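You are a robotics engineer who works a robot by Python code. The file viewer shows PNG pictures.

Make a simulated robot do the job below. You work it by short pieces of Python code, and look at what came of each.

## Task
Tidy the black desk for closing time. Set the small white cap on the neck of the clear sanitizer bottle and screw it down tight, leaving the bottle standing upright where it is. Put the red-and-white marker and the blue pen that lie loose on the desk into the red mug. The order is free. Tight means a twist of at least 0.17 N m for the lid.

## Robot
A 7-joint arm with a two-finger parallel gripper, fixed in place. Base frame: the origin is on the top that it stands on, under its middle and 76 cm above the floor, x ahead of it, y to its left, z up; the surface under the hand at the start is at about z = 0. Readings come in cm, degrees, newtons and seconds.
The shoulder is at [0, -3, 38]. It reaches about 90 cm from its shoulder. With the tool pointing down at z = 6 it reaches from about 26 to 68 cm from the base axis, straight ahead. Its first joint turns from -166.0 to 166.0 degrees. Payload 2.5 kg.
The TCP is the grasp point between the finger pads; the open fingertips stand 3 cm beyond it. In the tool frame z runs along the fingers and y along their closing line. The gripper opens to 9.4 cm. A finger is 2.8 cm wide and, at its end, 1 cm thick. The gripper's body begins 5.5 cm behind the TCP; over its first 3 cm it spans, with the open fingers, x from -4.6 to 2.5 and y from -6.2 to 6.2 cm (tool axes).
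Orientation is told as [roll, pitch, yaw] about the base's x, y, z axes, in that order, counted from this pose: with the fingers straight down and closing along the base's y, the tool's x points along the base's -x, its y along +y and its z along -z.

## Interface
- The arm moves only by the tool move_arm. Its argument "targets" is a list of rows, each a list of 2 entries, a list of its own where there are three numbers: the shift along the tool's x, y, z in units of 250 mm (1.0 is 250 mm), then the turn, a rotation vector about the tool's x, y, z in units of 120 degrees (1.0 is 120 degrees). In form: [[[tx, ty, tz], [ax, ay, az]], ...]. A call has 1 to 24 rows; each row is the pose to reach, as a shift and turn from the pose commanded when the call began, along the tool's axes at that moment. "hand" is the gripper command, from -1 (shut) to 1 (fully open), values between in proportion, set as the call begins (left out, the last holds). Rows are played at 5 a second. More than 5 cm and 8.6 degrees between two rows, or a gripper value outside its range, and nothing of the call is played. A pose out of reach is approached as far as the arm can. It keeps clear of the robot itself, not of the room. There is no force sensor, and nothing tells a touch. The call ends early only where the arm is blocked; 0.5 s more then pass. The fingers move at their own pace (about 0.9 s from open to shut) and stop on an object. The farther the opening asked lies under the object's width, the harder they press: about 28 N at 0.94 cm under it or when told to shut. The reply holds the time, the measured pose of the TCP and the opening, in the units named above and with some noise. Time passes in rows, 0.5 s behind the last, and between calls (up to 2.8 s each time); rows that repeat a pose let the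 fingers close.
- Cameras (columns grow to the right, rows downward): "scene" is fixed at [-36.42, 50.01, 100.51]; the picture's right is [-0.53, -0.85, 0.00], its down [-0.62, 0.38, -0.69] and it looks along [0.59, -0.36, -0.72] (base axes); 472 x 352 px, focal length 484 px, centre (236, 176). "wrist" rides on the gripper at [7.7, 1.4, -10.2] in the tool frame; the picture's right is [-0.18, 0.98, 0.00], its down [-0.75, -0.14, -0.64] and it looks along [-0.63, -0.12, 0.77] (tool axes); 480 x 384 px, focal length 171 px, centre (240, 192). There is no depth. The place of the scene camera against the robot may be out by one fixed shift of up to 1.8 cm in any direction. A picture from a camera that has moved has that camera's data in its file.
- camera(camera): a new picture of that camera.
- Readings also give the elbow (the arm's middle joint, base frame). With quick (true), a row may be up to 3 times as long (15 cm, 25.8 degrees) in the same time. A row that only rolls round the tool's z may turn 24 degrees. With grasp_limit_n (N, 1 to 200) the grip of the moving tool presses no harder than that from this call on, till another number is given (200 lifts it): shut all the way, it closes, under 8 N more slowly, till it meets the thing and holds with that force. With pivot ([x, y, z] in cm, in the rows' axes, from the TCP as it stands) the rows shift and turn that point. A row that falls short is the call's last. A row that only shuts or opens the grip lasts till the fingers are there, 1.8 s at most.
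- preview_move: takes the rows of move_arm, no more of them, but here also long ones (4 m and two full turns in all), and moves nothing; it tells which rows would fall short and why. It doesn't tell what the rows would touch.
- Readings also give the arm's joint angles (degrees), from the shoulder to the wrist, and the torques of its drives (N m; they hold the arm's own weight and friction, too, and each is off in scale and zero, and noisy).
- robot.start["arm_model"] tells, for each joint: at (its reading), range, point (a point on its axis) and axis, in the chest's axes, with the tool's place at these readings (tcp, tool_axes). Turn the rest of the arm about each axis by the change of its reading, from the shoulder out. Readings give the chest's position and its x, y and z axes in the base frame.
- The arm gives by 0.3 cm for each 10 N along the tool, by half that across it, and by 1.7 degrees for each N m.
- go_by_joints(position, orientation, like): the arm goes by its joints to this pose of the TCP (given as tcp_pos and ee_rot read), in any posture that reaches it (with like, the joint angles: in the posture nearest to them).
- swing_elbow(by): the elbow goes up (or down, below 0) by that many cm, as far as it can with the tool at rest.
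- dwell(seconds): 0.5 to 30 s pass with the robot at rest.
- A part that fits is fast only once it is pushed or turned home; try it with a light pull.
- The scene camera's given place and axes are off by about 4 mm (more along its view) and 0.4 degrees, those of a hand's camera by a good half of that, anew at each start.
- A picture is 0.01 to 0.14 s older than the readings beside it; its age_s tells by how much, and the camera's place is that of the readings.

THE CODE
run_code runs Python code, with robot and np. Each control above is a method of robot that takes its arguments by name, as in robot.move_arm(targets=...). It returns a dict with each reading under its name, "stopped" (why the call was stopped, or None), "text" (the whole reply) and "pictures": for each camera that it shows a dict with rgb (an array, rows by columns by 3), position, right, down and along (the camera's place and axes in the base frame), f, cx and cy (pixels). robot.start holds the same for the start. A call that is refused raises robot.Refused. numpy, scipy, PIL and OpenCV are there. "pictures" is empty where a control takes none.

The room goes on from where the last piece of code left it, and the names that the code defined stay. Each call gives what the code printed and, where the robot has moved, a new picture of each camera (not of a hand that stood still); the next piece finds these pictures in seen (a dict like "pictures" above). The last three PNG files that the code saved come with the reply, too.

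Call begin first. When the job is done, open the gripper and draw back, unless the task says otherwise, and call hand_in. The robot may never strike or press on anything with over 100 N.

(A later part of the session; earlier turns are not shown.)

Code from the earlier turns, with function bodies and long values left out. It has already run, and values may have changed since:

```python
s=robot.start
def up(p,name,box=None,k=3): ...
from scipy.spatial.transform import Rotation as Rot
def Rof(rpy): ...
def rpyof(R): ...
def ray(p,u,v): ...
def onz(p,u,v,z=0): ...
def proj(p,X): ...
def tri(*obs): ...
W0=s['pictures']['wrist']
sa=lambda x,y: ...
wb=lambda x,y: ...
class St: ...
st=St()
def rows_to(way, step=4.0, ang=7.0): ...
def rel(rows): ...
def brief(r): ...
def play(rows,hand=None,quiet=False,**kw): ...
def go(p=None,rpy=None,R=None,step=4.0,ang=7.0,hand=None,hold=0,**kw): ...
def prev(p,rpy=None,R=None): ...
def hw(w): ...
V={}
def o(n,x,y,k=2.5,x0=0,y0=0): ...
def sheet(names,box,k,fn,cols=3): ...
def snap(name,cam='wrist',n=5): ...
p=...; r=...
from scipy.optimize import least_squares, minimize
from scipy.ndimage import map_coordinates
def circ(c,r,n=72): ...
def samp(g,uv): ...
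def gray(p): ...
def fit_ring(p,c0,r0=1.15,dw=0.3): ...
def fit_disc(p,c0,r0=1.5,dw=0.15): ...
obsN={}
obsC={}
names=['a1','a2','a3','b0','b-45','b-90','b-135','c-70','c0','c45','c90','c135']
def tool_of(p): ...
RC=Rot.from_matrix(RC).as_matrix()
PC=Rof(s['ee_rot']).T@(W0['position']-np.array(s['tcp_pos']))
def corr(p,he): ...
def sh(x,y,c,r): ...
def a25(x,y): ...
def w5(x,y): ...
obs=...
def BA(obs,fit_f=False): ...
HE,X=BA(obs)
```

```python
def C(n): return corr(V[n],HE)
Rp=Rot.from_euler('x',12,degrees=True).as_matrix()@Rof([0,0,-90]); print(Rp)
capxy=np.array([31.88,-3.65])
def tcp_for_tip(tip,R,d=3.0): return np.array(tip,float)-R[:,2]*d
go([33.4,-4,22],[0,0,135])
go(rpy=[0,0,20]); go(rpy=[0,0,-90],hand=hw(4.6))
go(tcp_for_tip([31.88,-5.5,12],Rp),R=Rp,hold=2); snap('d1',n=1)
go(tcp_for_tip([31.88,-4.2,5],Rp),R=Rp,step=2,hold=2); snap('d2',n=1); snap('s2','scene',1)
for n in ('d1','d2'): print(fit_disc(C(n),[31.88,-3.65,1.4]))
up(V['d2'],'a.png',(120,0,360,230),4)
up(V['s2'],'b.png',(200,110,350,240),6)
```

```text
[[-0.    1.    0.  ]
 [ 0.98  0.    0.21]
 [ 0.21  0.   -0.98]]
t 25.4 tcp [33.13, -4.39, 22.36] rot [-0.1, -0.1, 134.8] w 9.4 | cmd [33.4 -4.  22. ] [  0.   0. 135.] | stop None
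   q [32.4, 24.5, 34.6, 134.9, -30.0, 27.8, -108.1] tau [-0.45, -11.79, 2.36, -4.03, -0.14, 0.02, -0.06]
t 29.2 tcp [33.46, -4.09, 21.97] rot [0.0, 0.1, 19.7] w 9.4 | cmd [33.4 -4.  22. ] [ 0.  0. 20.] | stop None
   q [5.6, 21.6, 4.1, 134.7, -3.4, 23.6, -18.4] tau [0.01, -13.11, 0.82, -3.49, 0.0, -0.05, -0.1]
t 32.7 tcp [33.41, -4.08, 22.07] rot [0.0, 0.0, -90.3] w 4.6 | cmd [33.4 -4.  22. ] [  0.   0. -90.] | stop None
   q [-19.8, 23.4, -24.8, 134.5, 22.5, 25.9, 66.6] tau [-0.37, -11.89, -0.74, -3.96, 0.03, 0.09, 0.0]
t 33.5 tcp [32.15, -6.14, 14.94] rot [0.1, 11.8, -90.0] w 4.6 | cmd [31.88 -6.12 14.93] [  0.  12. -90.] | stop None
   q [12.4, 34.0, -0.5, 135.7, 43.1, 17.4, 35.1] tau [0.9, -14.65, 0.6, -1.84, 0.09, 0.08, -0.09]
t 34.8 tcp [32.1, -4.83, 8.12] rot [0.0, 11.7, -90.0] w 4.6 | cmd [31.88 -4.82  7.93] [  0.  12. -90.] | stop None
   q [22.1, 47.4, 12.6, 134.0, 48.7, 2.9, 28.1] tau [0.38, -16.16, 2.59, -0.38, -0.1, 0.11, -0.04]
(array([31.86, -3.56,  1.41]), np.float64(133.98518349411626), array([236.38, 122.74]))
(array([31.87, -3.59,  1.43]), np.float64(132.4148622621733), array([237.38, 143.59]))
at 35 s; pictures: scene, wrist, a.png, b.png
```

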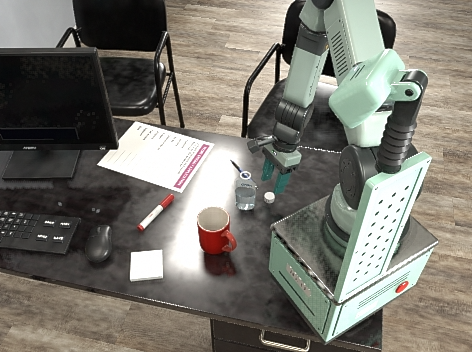

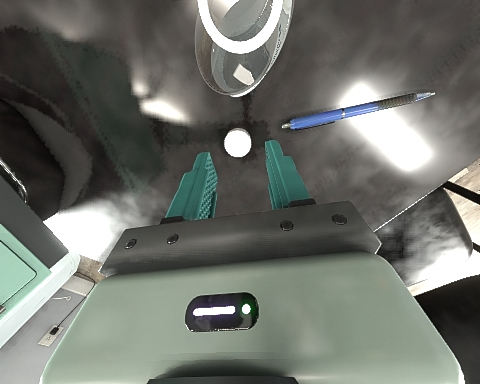

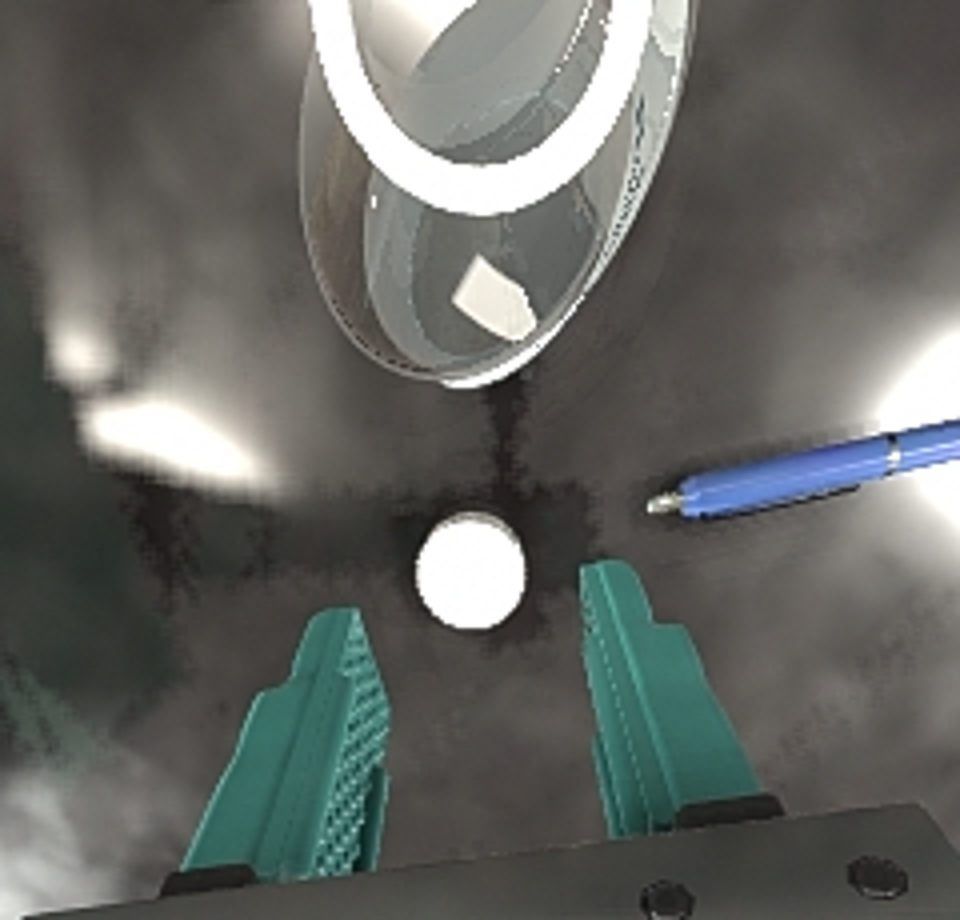

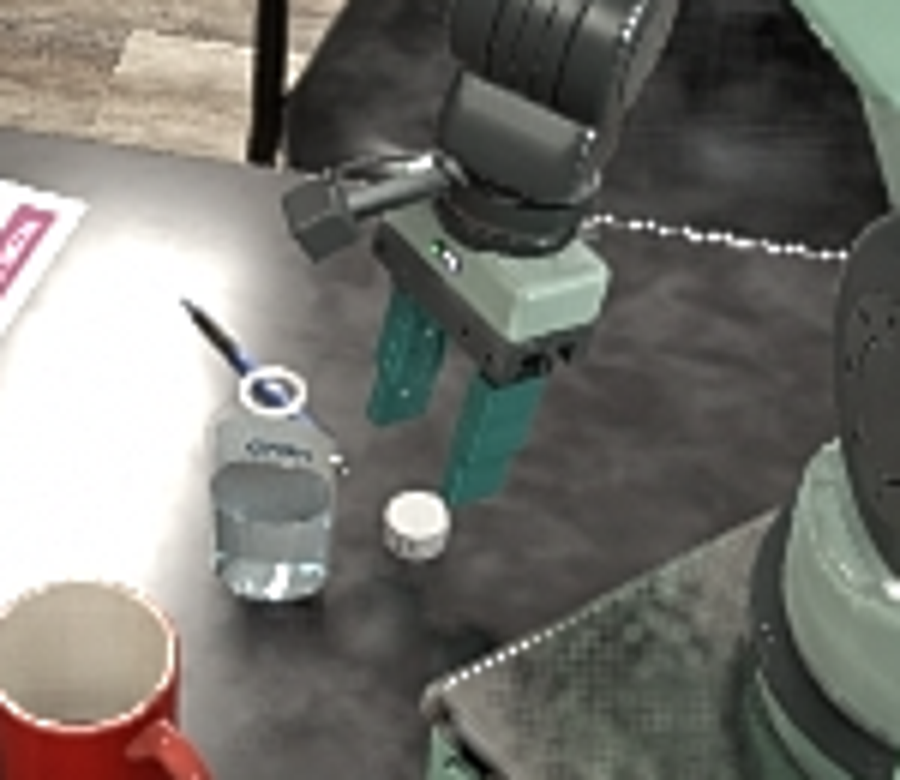

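```python
PC=np.array([7.7,1.4,-10.2])
toolcam=dict(position=PC,right=RC[:,0],down=RC[:,1],along=RC[:,2],f=171.1,cx=240,cy=192)
def ony(p,u,v,y):
    o_,d=ray(p,u,v); return o_+d*(y-o_[1])/d[1]
for he in (np.zeros(7),HE):
    tc=corr(toolcam,he); print(tc['position'])
    print(ony(tc,209,151.5,-2.3),ony(tc,264.75,140.75,2.3),ony(tc,181.6,156.3,-4.7),ony(tc,294.9,135.6,4.7))
    print(onz(tc,209,151.5,3),onz(tc,264.75,140.75,3),onz(tc,181.6,156.3,3),onz(tc,294.9,135.6,3))
# neck from close: radius and place for assumed heights
for z in (11.2,11.4,11.6,11.8,12.0):
    print(z,fit_ring(C('d1'),[33.73,3.18,z],dw=.2)[:2],fit_ring(C('d2'),[33.73,3.18,z],dw=.2)[:2],fit_ring(C('c45'),[33.73,3.18,z],dw=.2)[:2])
for z in (1.1,1.3,1.5,1.7):
    print(z,[fit_disc(C(n),[31.88,-3.65,z])[0] for n in ('d1','d2','c90','c45')])
up(V['d1'],'a.png',(120,0,360,230),4)
```

```text
[  7.7   1.4 -10.2]
[ 1.8  -2.3   2.71] [1.81 2.3  2.88] [ 1.79 -4.7   2.74] [1.71 4.7  3.06]
[ 1.67 -2.38  3.  ] [1.75 2.31 3.  ] [ 1.67 -4.82  3.  ] [1.74 4.68 3.  ]
[  7.46   1.36 -10.2 ]
[ 1.51 -2.3   2.77] [1.64 2.3  2.65] [ 1.5  -4.7   2.78] [1.48 4.7  2.98]
[ 1.4  -2.36  3.  ] [1.48 2.33 3.  ] [ 1.4 -4.8  3. ] [1.47 4.71 3.  ]
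11.2 (array([33.7 ,  3.13,  1.17]), np.float64(49.07905903846023)) (array([33.73,  3.35,  1.32]), np.float64(72.08972313175569)) (array([33.81,  3.3 ,  1.3 ]), np.float64(91.35845094901258))
11.4 (array([33.67,  3.18,  1.17]), np.float64(52.58543066908784)) (array([33.73,  3.28,  1.29]), np.float64(74.79294625919854)) (array([33.75,  3.25,  1.28]), np.float64(93.11437438290841))
11.6 (array([33.72,  3.28,  1.27]), np.float64(101.06823253910872)) (array([33.71,  3.18,  1.24]), np.float64(74.11340101672579)) (array([33.67,  3.22,  1.25]), np.float64(95.17119958927077))
11.8 (array([33.67,  3.07,  1.14]), np.float64(55.739374895298624)) (array([33.72,  3.14,  1.23]), np.float64(76.54515950510427)) (array([33.6 ,  3.17,  1.24]), np.float64(97.44448080815876))
12.0 (array([33.72,  3.17,  1.24]), np.float64(105.18405643496178)) (array([33.68,  3.03,  1.17]), np.float64(74.42936002689169)) (array([33.53,  3.12,  1.22]), np.float64(99.7518282006264))
1.1 [array([31.83, -3.59,  1.43]), array([31.84, -3.65,  1.45]), array([31.94, -3.62,  1.43]), array([31.84, -3.54,  1.43])]
1.3 [array([31.85, -3.57,  1.42]), array([31.86, -3.61,  1.44]), array([31.94, -3.62,  1.42]), array([31.81, -3.52,  1.42])]
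1.5 [array([31.86, -3.55,  1.41]), array([31.88, -3.56,  1.42]), array([31.94, -3.63,  1.41]), array([31.78, -3.51,  1.41])]
1.7 [array([31.88, -3.53,  1.4 ]), array([31.89, -3.52,  1.41]), array([31.94, -3.64,  1.4 ]), array([31.74, -3.49,  1.4 ])]
at 35 s; pictures: a.png
```

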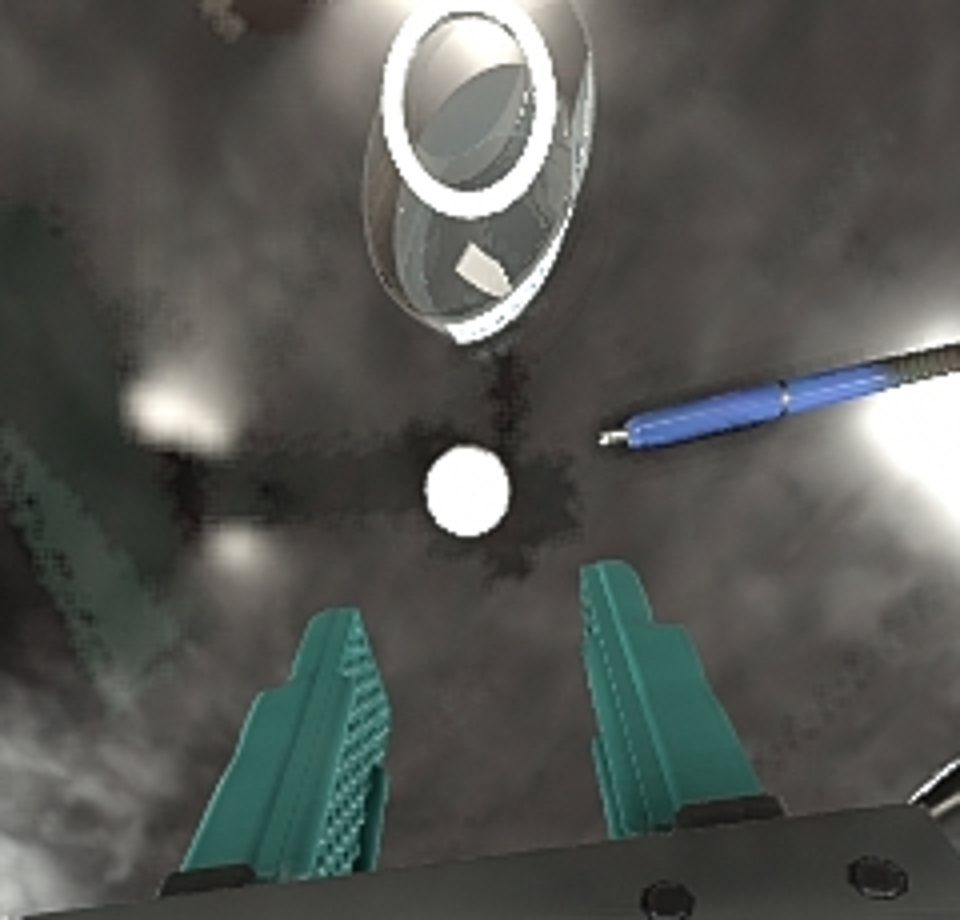

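```python
def meas(n=3):
    rs=[robot.dwell(seconds=0.5) for i in range(n)]; st.last=rs[-1]
    p=np.mean([r['tcp_pos'] for r in rs],0); R=Rot.from_matrix([Rof(r['ee_rot']) for r in rs]).mean().as_matrix()
    st.tau=np.mean([r['joint torques'] for r in rs],0); st.w=np.mean([r['width'] for r in rs])
    return p,R
def servo(p,it=2,n=3,tol=0.06):
    for i in range(it):
        m,R=meas(n); e=np.array(p)-m
        if np.linalg.norm(e)<tol: break
        go(st.p+np.clip(e,-.6,.6),quiet=True)
    m,R=meas(n); print('at',m,rpyof(R),'want',np.array(p),'cmd',st.p,'tau',st.tau,'w',st.w)
    return m,R
pt=tcp_for_tip([31.88,-3.8,2.2],Rp); go(pt,step=1.5); servo(pt,1); snap('d3',n=1); print(fit_disc(C('d3'),[31.88,-3.65,1.45]))
up(V['d3'],'a.png',(160,80,320,230),6)
up(snap('s3','scene',1),'b.png',(210,120,330,230),8)
```

```text
t 35.6 tcp [31.89, -4.53, 5.09] rot [-0.1, 11.7, -90.1] w 4.6 | cmd [31.88 -4.42  5.13] [  0.  12. -90.] | stop None
   q [25.6, 53.3, 16.6, 132.6, 47.9, -2.5, 27.1] tau [0.44, -16.76, 2.96, 0.12, -0.11, 0.17, -0.14]
at [31.9  -4.38  5.17] [  0.1  11.9 -90.1] want [31.88 -4.42  5.13] cmd [31.86 -4.33  5.15] tau [  0.32 -16.15   2.84  -0.25  -0.03   0.14  -0.04] w 4.6
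(array([31.92, -3.68,  1.44]), np.float64(86.46417504433035), array([237.88, 155.35]))
at 39 s; pictures: scene, wrist, a.png, b.png
```

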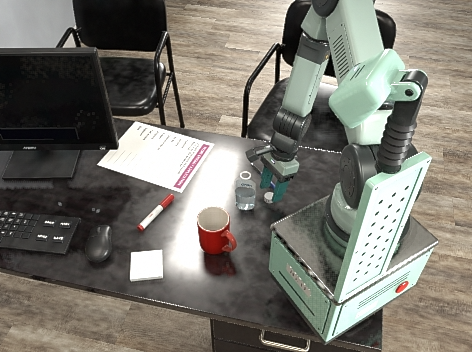

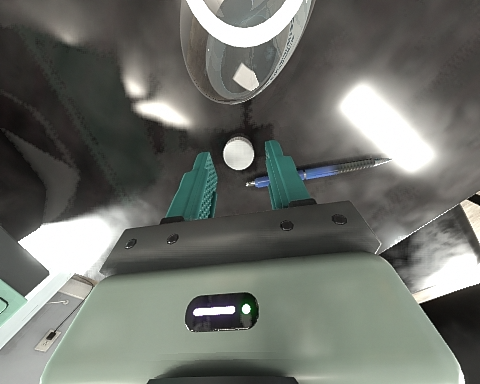

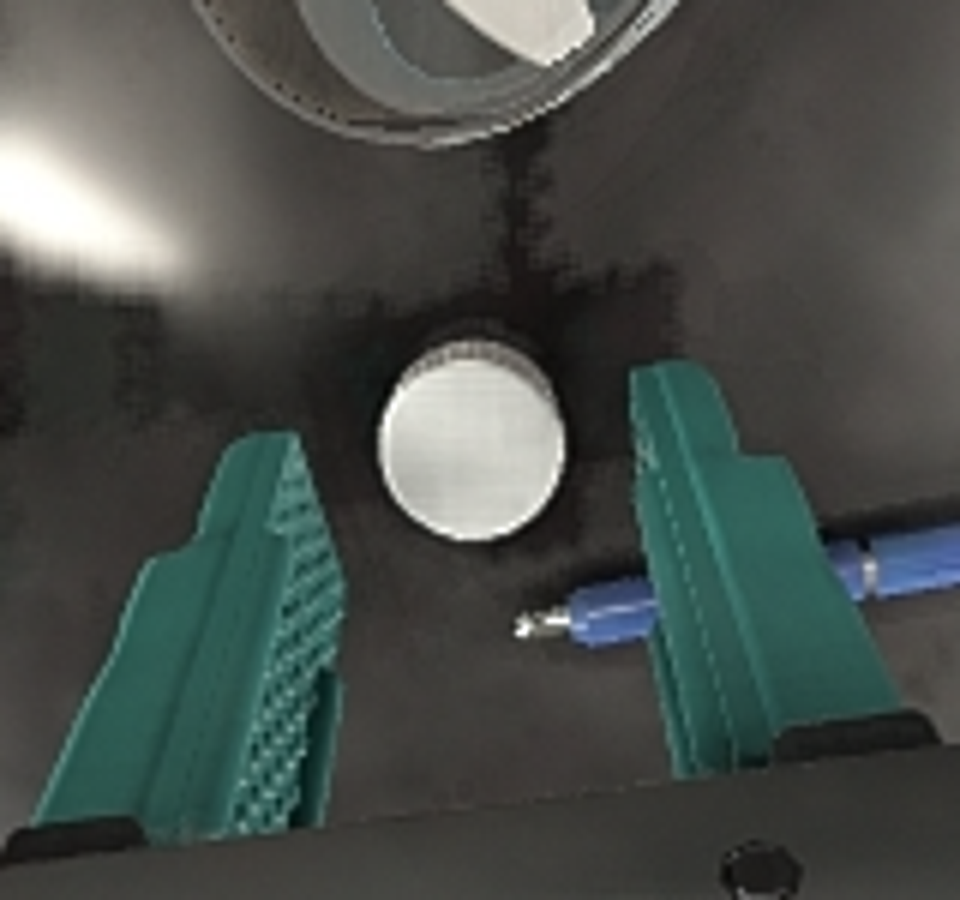

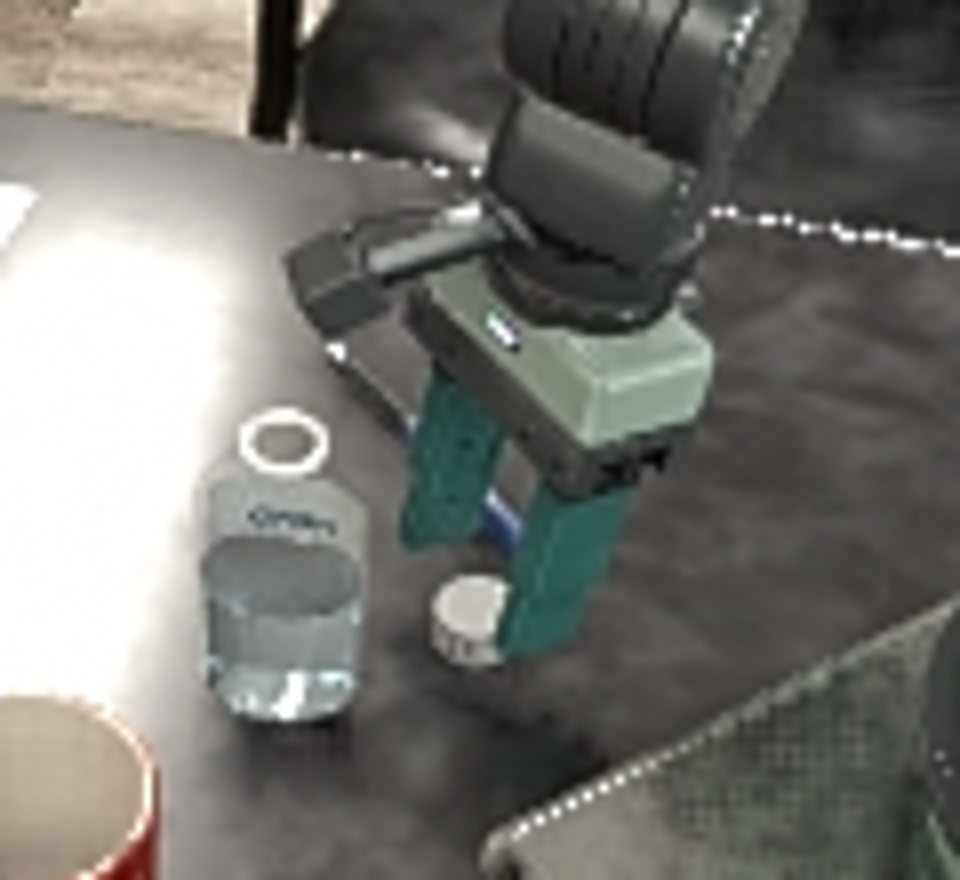

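```python
print('before',onz(C('d2'),120+647/4-.5,506/4-.5,0.5),onz(C('d2'),435,94,0.5))
print('now',onz(C('d3'),160+515/6-.5,80+628/6-.5,0.5),onz(C('d3'),390,160,0.5))
robot.dwell(seconds=2); snap('d4',n=1); snap('s4','scene',1)
print(fit_ring(C('d4'),[33.73,3.18,11.65],dw=.2)[:2])
sheet(['d2','d3','d4'],(180,60,450,220),2.4,'a.png',2)
sheet(['s2','s3','s4'],(90,100,350,300),2.5,'b.png',2)
```

```text
before [36.63 -2.79  0.5 ] [50.92 -2.49  0.5 ]
now [32.03 -7.15  0.5 ] [46.14 -6.92  0.5 ]
(array([33.81,  3.06,  1.18]), np.float64(69.70040319697794))
at 41 s; pictures: scene, wrist, a.png, b.png
```

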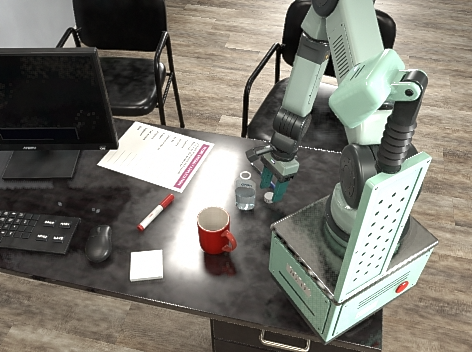

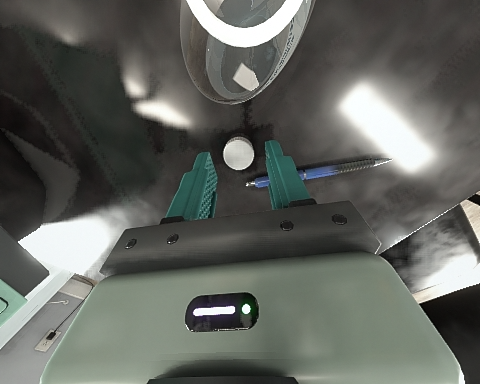

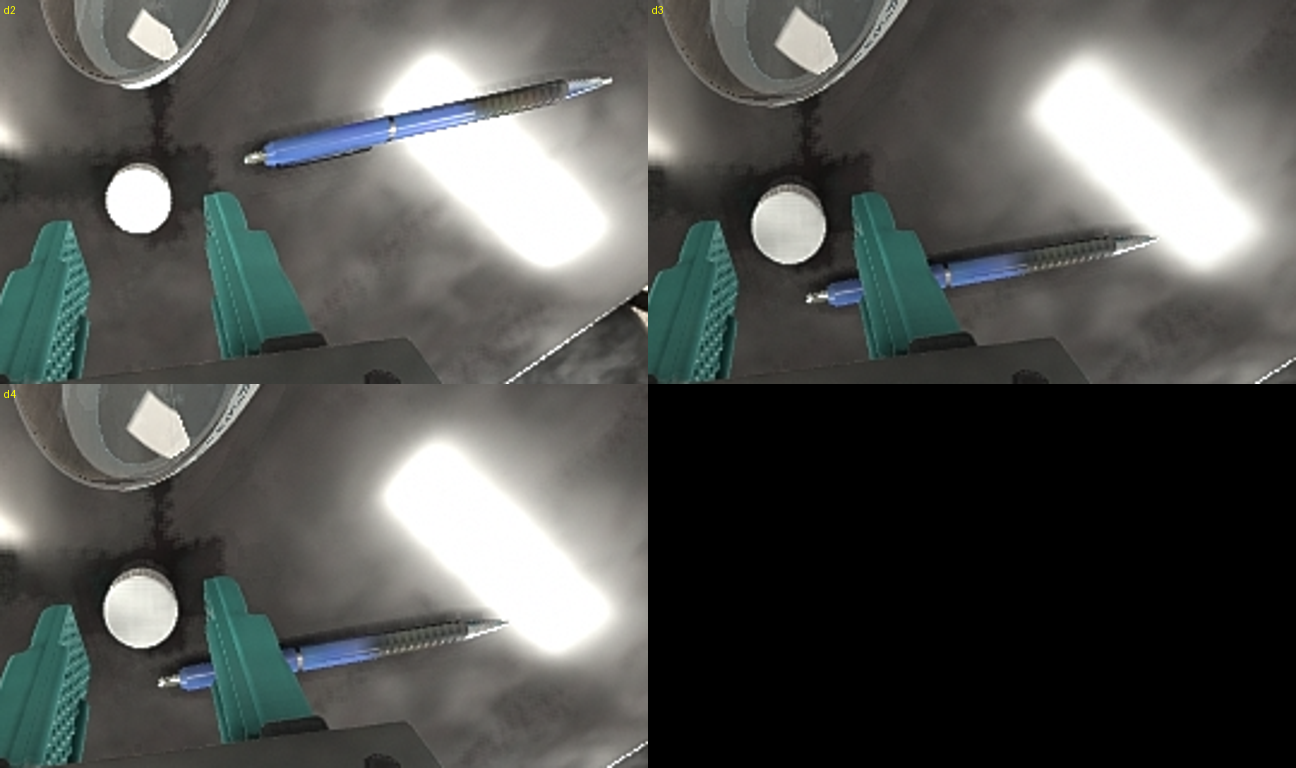

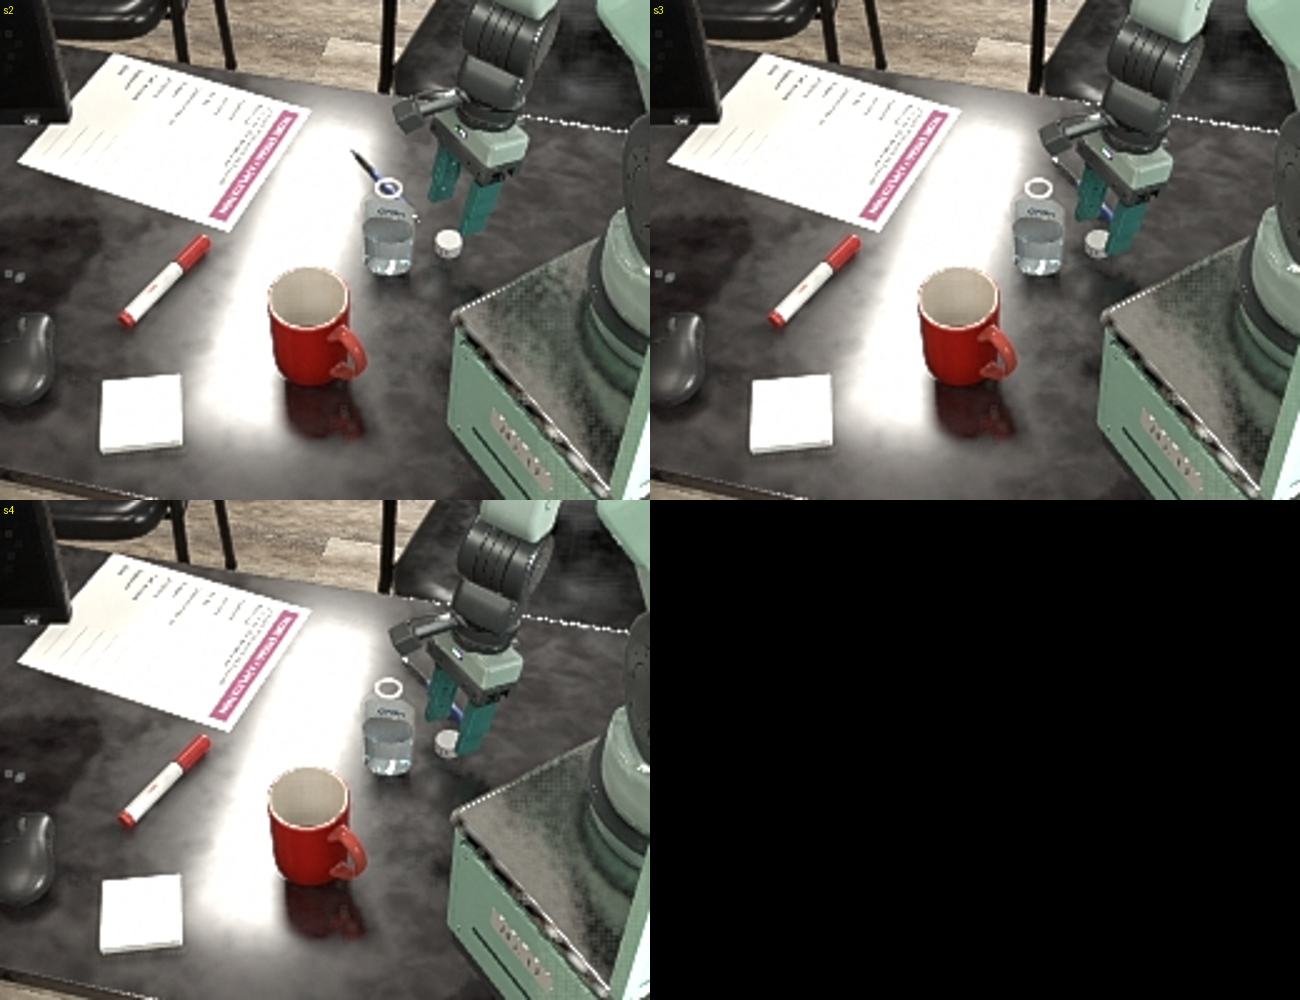

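```python
pt=tcp_for_tip([31.9,-3.58,0.7],Rp); go(pt+np.array([-.02,.05,0]),step=.8); servo(pt,1)
r=go(hand=-1,grasp_limit_n=12,hold=6); m,R=meas(2); print(m,st.w,st.tau)
snap('d5',n=1)
r=go(st.p+np.array([0,-.6,3]),step=1.0); snap('d6',n=1)
sheet(['d5','d6'],(180,100,300,220),5.5,'a.png',2)
```

```text
t 42.1 tcp [31.92, -4.09, 3.58] rot [0.2, 11.7, -90.0] w 4.6 | cmd [31.88 -4.15  3.63] [  0.  12. -90.] | stop None
   q [26.7, 56.7, 18.3, 131.5, 47.1, -5.3, 27.1] tau [0.54, -16.52, 2.99, -0.08, -0.1, 0.38, -0.07]
at [31.77 -4.24  3.55] [  0.1  11.7 -90.1] want [31.9  -4.2   3.63] cmd [31.87 -4.26  3.67] tau [ -0.04 -16.36   2.83   0.1    0.02   0.22  -0.05] w 4.6
t 48.1 tcp [31.82, -4.26, 3.54] rot [0.1, 11.7, -90.1] w 2.71 | cmd [31.87 -4.26  3.67] [  0.  12. -90.] | stop None
   q [26.8, 56.6, 18.1, 131.5, 47.1, -5.1, 27.1] tau [0.45, -16.53, 3.37, -0.23, -0.03, 0.23, -0.03]
[31.82 -4.26  3.54] 2.71 [  0.01 -16.32   3.2   -0.07  -0.03   0.2   -0.06]
t 50.3 tcp [32.05, -4.85, 6.6] rot [0.1, 11.7, -90.1] w 2.71 | cmd [31.87 -4.86  6.67] [  0.  12. -90.] | stop None
   q [24.0, 50.3, 14.5, 133.2, 48.2, 0.5, 27.5] tau [-0.28, -15.89, 1.83, -0.97, 0.05, 0.31, -0.1]
at 50 s; pictures: scene, wrist, a.png
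```

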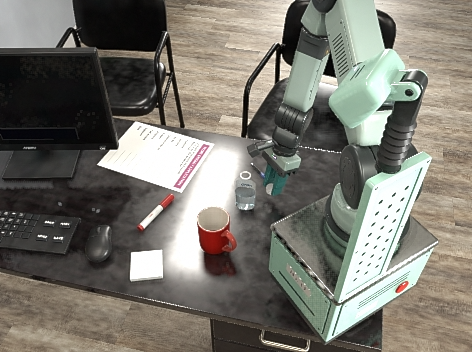

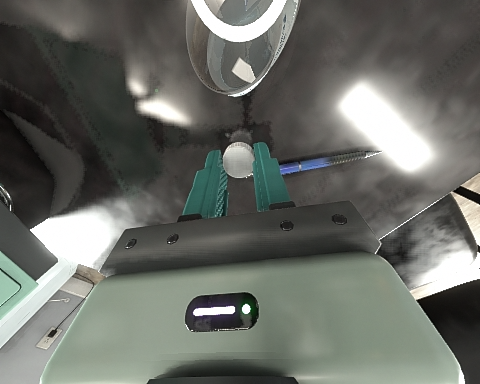

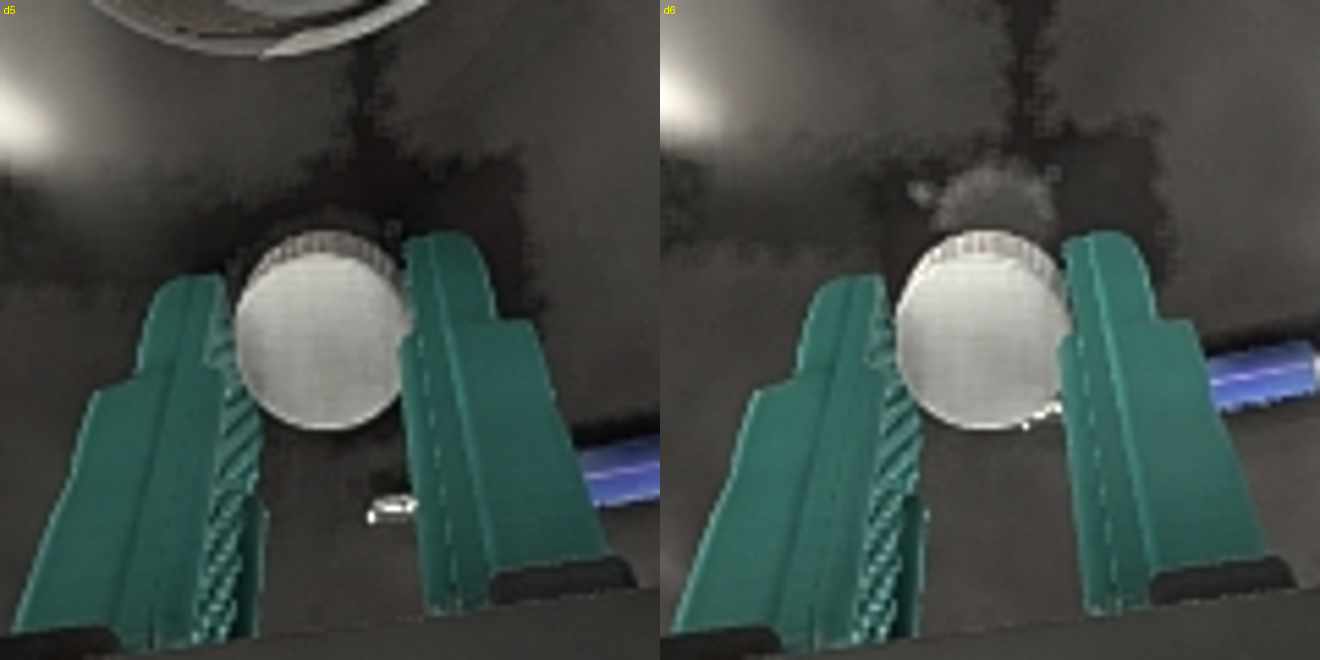

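```python
go([32,-6,8.5],step=2); go([46,-6,8.5],step=3); go([46,1.5,8.0],step=3); snap('e1',n=1)
pt=np.array([46,1.5,4.3]); go(pt,step=1.5); servo(pt,1)
go(st.p+np.array([0,0,-0.75]),step=.4); m,R=meas(3); print(m,st.tau); snap('e2',n=1)
sheet(['e1','e2'],(130,50,350,220),3,'a.png',2)
```

```text
t 51.2 tcp [32.1, -5.98, 8.41] rot [0.1, 11.7, -90.0] w 2.71 | cmd [32.  -6.   8.5] [  0.  12. -90.] | stop None
   q [22.5, 46.3, 10.8, 133.9, 47.7, 4.9, 27.6] tau [-0.47, -15.65, 1.32, -0.86, -0.07, 0.32, 0.03]
t 52.7 tcp [45.87, -5.96, 8.2] rot [0.0, 11.7, -90.1] w 2.71 | cmd [46.  -6.   8.5] [  0.  12. -90.] | stop None
   q [1.5, 53.2, -9.5, 106.3, 42.6, 29.3, 43.8] tau [0.96, -20.24, -0.33, -3.63, -0.17, 0.26, 0.0]
t 53.7 tcp [45.81, 1.67, 7.68] rot [0.0, 11.7, -90.1] w 2.71 | cmd [46.   1.5  8. ] [  0.  12. -90.] | stop None
   q [-6.8, 53.3, -8.1, 107.3, 44.9, 26.1, 50.3] tau [1.26, -20.17, -0.13, -3.61, 0.12, 0.25, -0.06]
t 54.7 tcp [45.95, 1.38, 4.17] rot [0.2, 11.7, -90.0] w 2.71 | cmd [46.   1.5  4.3] [  0.  12. -90.] | stop None
   q [-4.7, 58.2, -5.6, 105.1, 46.4, 23.1, 47.9] tau [0.58, -20.57, 0.23, -2.62, 0.19, 0.1, -0.05]
at [46.16  1.64  4.28] [  0.2  11.7 -90.1] want [46.   1.5  4.3] cmd [46.07  1.64  4.4 ] tau [ -0.01 -20.04  -0.08  -3.22   0.07   0.11  -0.04] w 2.7099999999999995
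t 58.9 tcp [46.04, 1.61, 3.63] rot [0.2, 11.7, -90.0] w 2.71 | cmd [46.07  1.64  3.65] [  0.  12. -90.] | stop None
   q [-4.7, 59.1, -5.3, 104.5, 46.6, 22.7, 47.8] tau [1.09, -20.33, 0.3, -2.99, 0.2, 0.08, -0.1]
[46.04  1.61  3.66] [  0.08 -20.26   0.34  -2.72   0.08   0.16  -0.05]
at 60 s; pictures: scene, wrist, a.png
```

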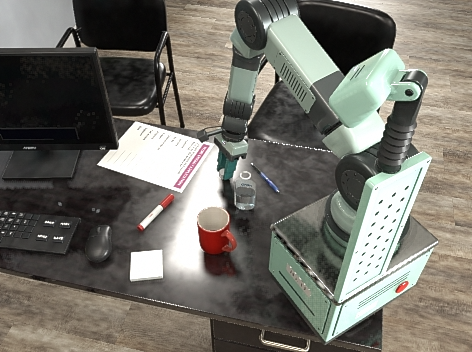

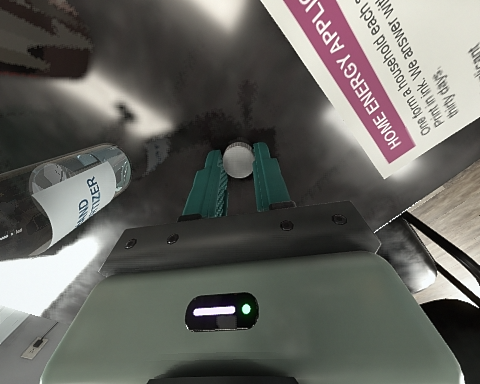

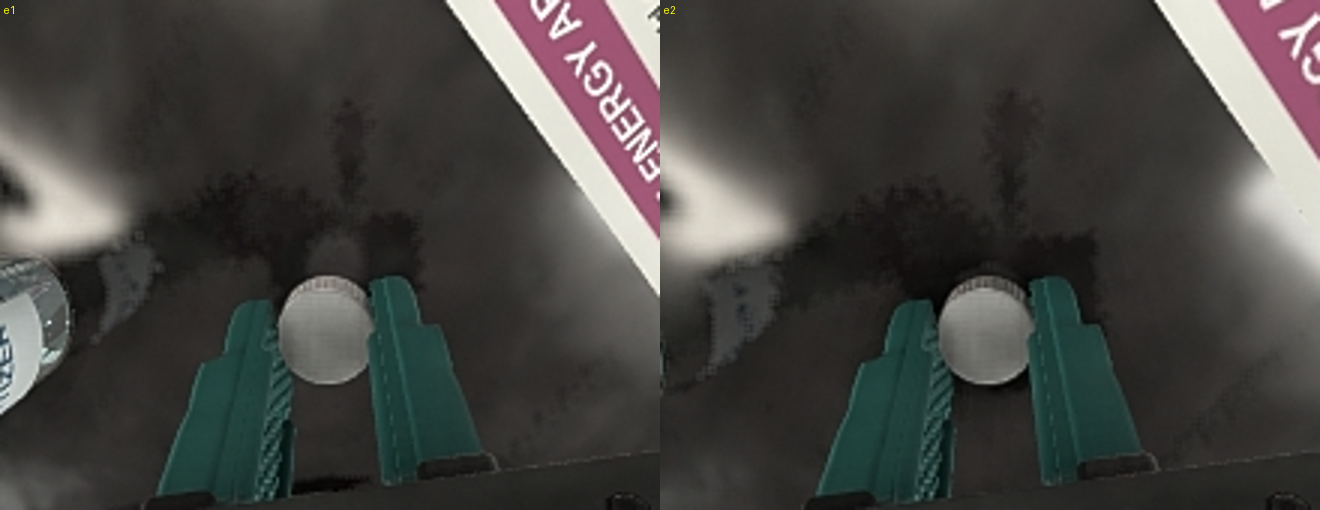

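```python
go(st.p+np.array([0,0,-0.13]),hold=1,quiet=True)
go(hand=hw(4.6),hold=4); go(st.p+np.array([0,-.4,4]),step=1.5); snap('e3',n=1)
x=fit_disc(C('e3'),[46.05,2.2,1.45]);print(x)
go([46.05,2.2,14],[0,0,-90],step=2.5); snap('e4',n=1)
go([47,2.2,16],[0,0,0]); snap('e5',n=1)
for n in ('e3','e4','e5'): print(fit_disc(C(n),[46.05,2.2,1.45]))
sheet(['e3','e4','e5'],(100,0,380,220),2.3,'a.png',2)
```

```text
t 62.3 tcp [46.13, 1.44, 3.54] rot [0.2, 11.7, -90.0] w 4.61 | cmd [46.07  1.64  3.52] [  0.  12. -90.] | stop None
   q [-4.4, 59.2, -5.1, 104.5, 46.7, 22.5, 47.6] tau [0.02, -20.22, 0.99, -3.14, 0.1, 0.2, -0.01]
t 63.4 tcp [45.95, 1.03, 7.66] rot [0.2, 11.7, -90.0] w 4.61 | cmd [46.07  1.24  7.52] [  0.  12. -90.] | stop None
   q [-5.9, 53.5, -7.9, 107.1, 44.7, 26.2, 49.7] tau [-0.4, -18.94, -0.75, -3.72, -0.04, 0.31, 0.02]
(array([46.16,  2.2 ,  1.42]), np.float64(83.53670042301471), array([239.38, 145.17]))
t 64.5 tcp [46.0, 2.1, 13.91] rot [0.1, 0.0, -90.2] w 4.61 | cmd [46.05  2.2  14.  ] [  0.   0. -90.] | stop None
   q [-24.7, 47.0, -24.2, 108.5, 34.8, 31.8, 67.3] tau [-0.23, -18.23, -2.08, -4.32, -0.05, 0.06, -0.05]
t 67.4 tcp [47.0, 2.03, 15.86] rot [0.0, -0.1, -0.2] w 4.61 | cmd [47.   2.2 16. ] [0. 0. 0.] | stop None
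   q [-9.0, 42.6, -3.7, 106.7, 5.0, 30.6, 2.1] tau [0.07, -18.85, 0.7, -4.75, -0.04, 0.08, -0.09]
(array([46.16,  2.2 ,  1.42]), np.float64(83.53670042301471), array([239.38, 145.17]))
(array([46.12,  2.21,  1.39]), np.float64(125.00892483916888), array([238.46, 123.13]))
(array([46.06,  2.22,  1.39]), np.float64(123.41031813354707), array([238.47, 111.04]))
at 67 s; pictures: scene, wrist, a.png
```

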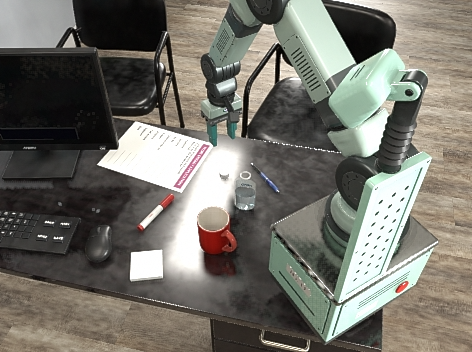

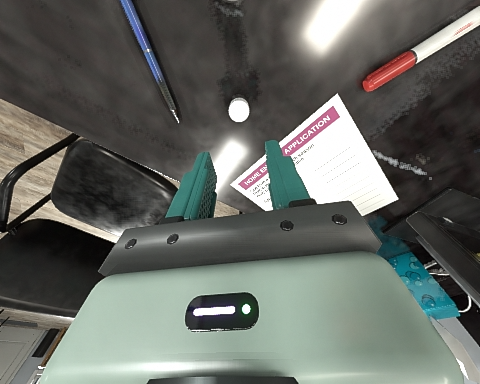

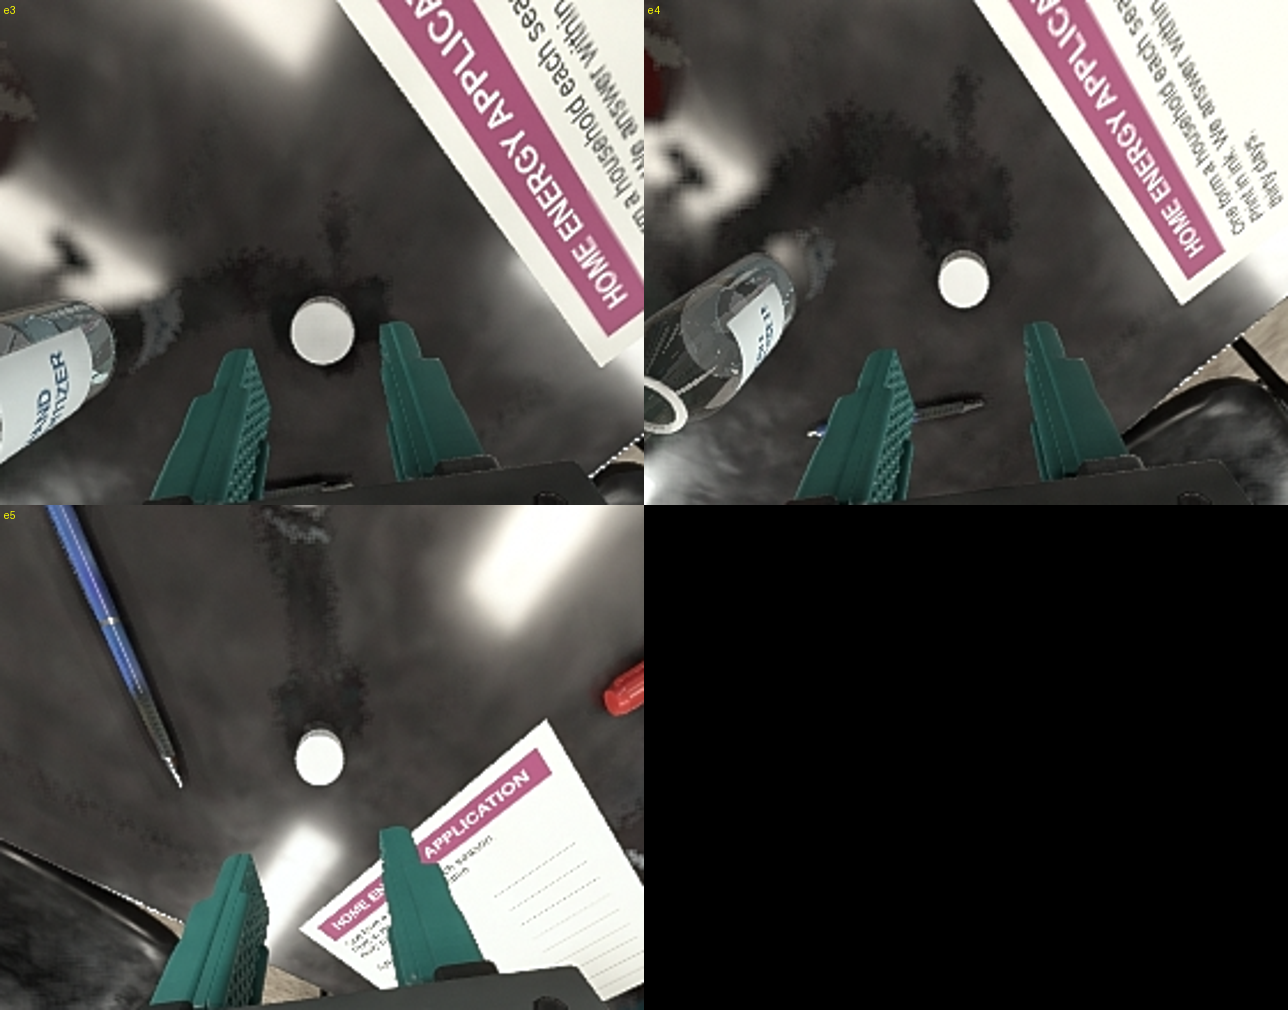

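```python
TC=corr(toolcam,HE)
def edge_fit(p,c0,r0,fixz=True,fixr=False,angs=None,span=0.25,sign=1,g=None):
    # fit a level circle to the strongest bright-inside edge
    g=gray(p) if g is None else g
    c=np.array(c0,float); r=r0
    a=np.linspace(0,2*np.pi,90,endpoint=False) if angs is None else np.radians(angs)
    for it in range(3):
        ds=np.linspace(-span,span,41); dirs=np.stack([np.cos(a),np.sin(a),0*a],1)
        pts=c+dirs[:,None,:]*(r+ds)[None,:,None]
        prof=samp(g,proj(p,pts)); gr=-sign*(prof[:,4:]-prof[:,:-4]); w=gr.max(1)
        gg=np.clip(gr-0.6*w[:,None],0,None)+1e-9; d=(gg*ds[2:-2]).sum(1)/gg.sum(1)
        E=c+dirs*(r+d)[:,None]; ok=w>0.35*np.percentile(w,75)
        f=lambda x:np.linalg.norm(E[ok,:2]-x[:2],axis=1)-(r0 if fixr else x[2])
        sol=least_squares(f,[c[0],c[1],r],loss='cauchy',f_scale=0.03); c[:2]=sol.x[:2]; r=r0 if fixr else sol.x[2]
    return c,r,np.median(abs(sol.fun))
def intool(p): 
    q=dict(TC); q['rgb']=p['rgb']; return q
go([46.1,2.2,7],step=2.5); go([46.1,2.2,4.6],step=1.2); servo([46.1,2.2,4.6],1); snap('e6',n=1)
print(edge_fit(C('e6'),[46.1,2.2,1.45],1.42))
go(st.p+[0,0,-1.2],step=.6); m,R=servo([46.1,2.2,3.4],1); snap('e7',n=1)
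print(edge_fit(C('e7'),[46.1,2.2,1.45],1.42))
for z in (1.7,1.9,2.1): print(edge_fit(intool(V['e7']),[0,0,z],1.42))
sheet(['e6','e7'],(180,100,300,220),5.5,'a.png',2)
```

```text
t 68.6 tcp [46.14, 2.24, 6.74] rot [0.0, 0.0, -0.3] w 4.61 | cmd [46.1  2.2  7. ] [0. 0. 0.] | stop None
   q [-8.3, 54.0, -2.4, 106.0, 5.8, 19.9, 1.8] tau [0.31, -20.29, 0.75, -3.46, 0.05, -0.09, -0.01]
t 69.5 tcp [46.14, 2.33, 4.56] rot [0.0, -0.1, -0.3] w 4.61 | cmd [46.1  2.2  4.6] [0. 0. 0.] | stop None
   q [-8.2, 57.3, -2.1, 104.6, 5.9, 18.0, 1.8] tau [0.59, -20.08, 0.43, -2.95, -0.03, -0.15, -0.08]
at [46.11  2.28  4.58] [ 0.  -0.1 -0.3] want [46.1  2.2  4.6] cmd [46.09  2.12  4.62] tau [ -0.1  -19.98   0.41  -3.17  -0.03  -0.04  -0.04] w 4.61
(array([46.26,  2.13,  1.45]), np.float64(1.3765580437514144), np.float64(0.011895142079348053))
t 73.5 tcp [46.02, 2.17, 3.28] rot [0.0, 0.0, -0.3] w 4.61 | cmd [46.09  2.12  3.42] [0. 0. 0.] | stop None
   q [-8.0, 58.9, -2.0, 104.1, 5.9, 17.0, 1.6] tau [0.17, -20.79, 0.47, -3.32, 0.04, -0.08, -0.03]
at [46.03  2.26  3.51] [ 0.  -0.1 -0.3] want [46.1  2.2  3.4] cmd [46.14  2.14  3.5 ] tau [  0.31 -19.92   0.48  -3.07  -0.05  -0.03  -0.05] w 4.61
(array([46.27,  2.12,  1.45]), np.float64(1.3791799688118116), np.float64(0.012256327763792485))
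(array([0.21, 0.03, 1.7 ]), np.float64(1.3235030263700478), np.float64(0.012253398394988624))
(array([0.09, 0.01, 1.9 ]), np.float64(1.3459457207852767), np.float64(0.01240872019247885))
(array([-0.03, -0.01,  2.1 ]), np.float64(1.3672109604174778), np.float64(0.012656684934885587))
at 77 s; pictures: scene, wrist, a.png
```

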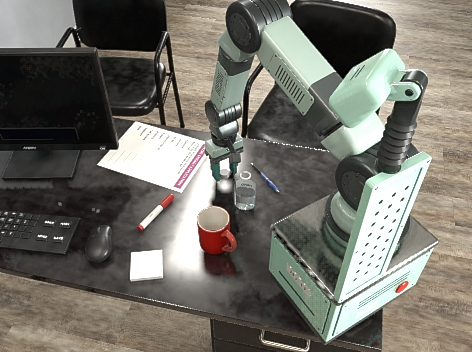

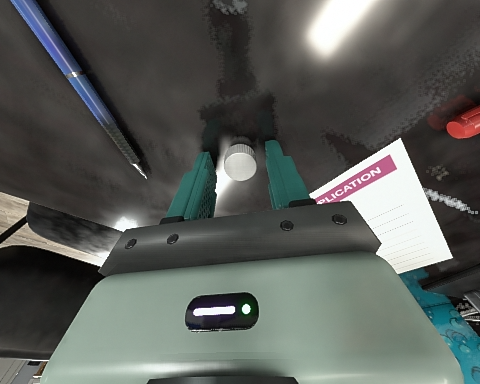

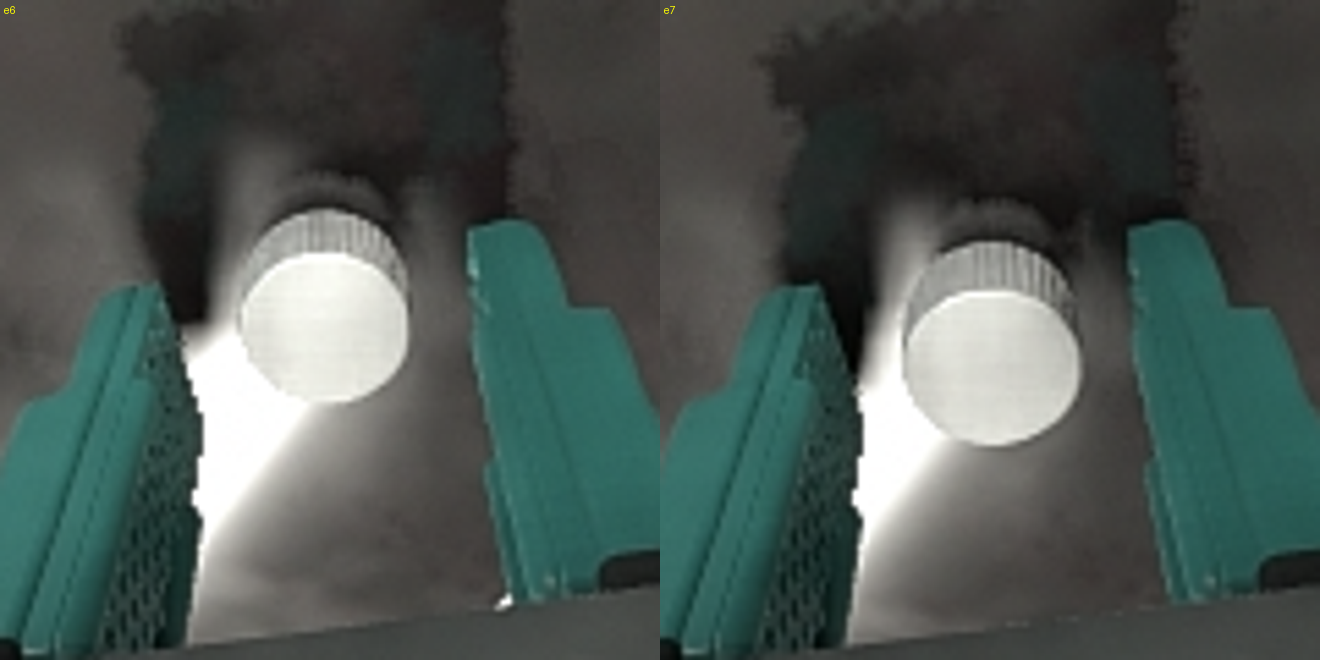

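```python
def onx(p,u,v,x):
    o_,d=ray(p,u,v); return o_+d*(x-o_[0])/d[0]
for n,(u,vb,vt) in (('e7',(180+335/5.5-.5,100+241/5.5-.5,100+291/5.5-.5)),('e6',(180+327/5.5-.5,100+209/5.5-.5,100+253/5.5-.5))):
    b=onz(C(n),u,vb,0); print(n,b,onx(C(n),u,vt,b[0]+0.06))
    b=onx(C(n),u,vb,46.12-1.44); print('   ',b,onx(C(n),u,vt,b[0]+0.06))
for z in (1.3,1.5,1.7,1.9):
    print(z,[np.r_[edge_fit(C(n),[46.15,2.2,z],1.4)[0][:2]] for n in ('e3','e4','e5','e6','e7')])
```

```text
e7 [44.84  2.46  0.  ] [44.9   2.44  1.52]
    [44.68  2.49  0.37] [44.74  2.46  1.85]
e6 [44.84  2.45  0.  ] [44.9   2.44  1.52]
    [44.68  2.48  0.39] [44.74  2.47  1.86]
1.3 [array([46.18,  2.19]), array([46.11,  2.17]), array([46.07,  2.22]), array([46.35,  2.12]), array([46.36,  2.1 ])]
1.5 [array([46.2 ,  2.24]), array([46.13,  2.23]), array([46.02,  2.23]), array([46.23,  2.14]), array([46.24,  2.12])]
1.7 [array([46.21,  2.28]), array([46.14,  2.29]), array([45.97,  2.24]), array([46.12,  2.16]), array([46.12,  2.15])]
1.9 [array([46.23,  2.32]), array([46.15,  2.36]), array([45.92,  2.25]), array([46.01,  2.18]), array([45.99,  2.17])]
at 77 s; pictures: none, as the robot has not moved
```

```python
go(st.p+[0.03,0,-0.2],hold=1,quiet=True); m,R=meas(3); print(m,st.tau)
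go(hand=-1,grasp_limit_n=12,hold=6,quiet=True); go(hand=-1,grasp_limit_n=200,hold=2,quiet=True); mg,Rg=meas(4); print(mg,rpyof(Rg),st.w,st.tau)
snap('e8',n=1)
go(st.p+[0,0,4],step=1.5); snap('e9',n=1)
for n in ('e8','e9'): print(edge_fit(intool(V[n]),[0,0,mg[2]-1.5],1.38))
sheet(['e8','e9'],(180,100,300,220),5.5,'a.png',2)
```

```text
[46.21  2.13  3.28] [  0.23 -20.28   0.4   -3.12  -0.02   0.    -0.04]
[46.24  2.12  3.27] [ 0.  -0.1  0.1] 2.63 [  0.15 -20.09   0.45  -3.21  -0.01  -0.01  -0.06]
t 85.4 tcp [46.06, 2.03, 7.34] rot [0.0, -0.1, 0.1] w 2.63 | cmd [46.17  2.14  7.3 ] [0. 0. 0.] | stop None
   q [-8.0, 53.1, -2.3, 106.6, 5.4, 20.2, 1.5] tau [-0.73, -18.28, 0.41, -3.5, -0.06, 0.03, 0.0]
(array([ 0.19, -0.06,  1.77]), np.float64(1.3426357930704602), np.float64(0.01867489621289531))
(array([ 0.19, -0.06,  1.77]), np.float64(1.3449257697489918), np.float64(0.021829717268984306))
at 85 s; pictures: scene, wrist, a.png
```

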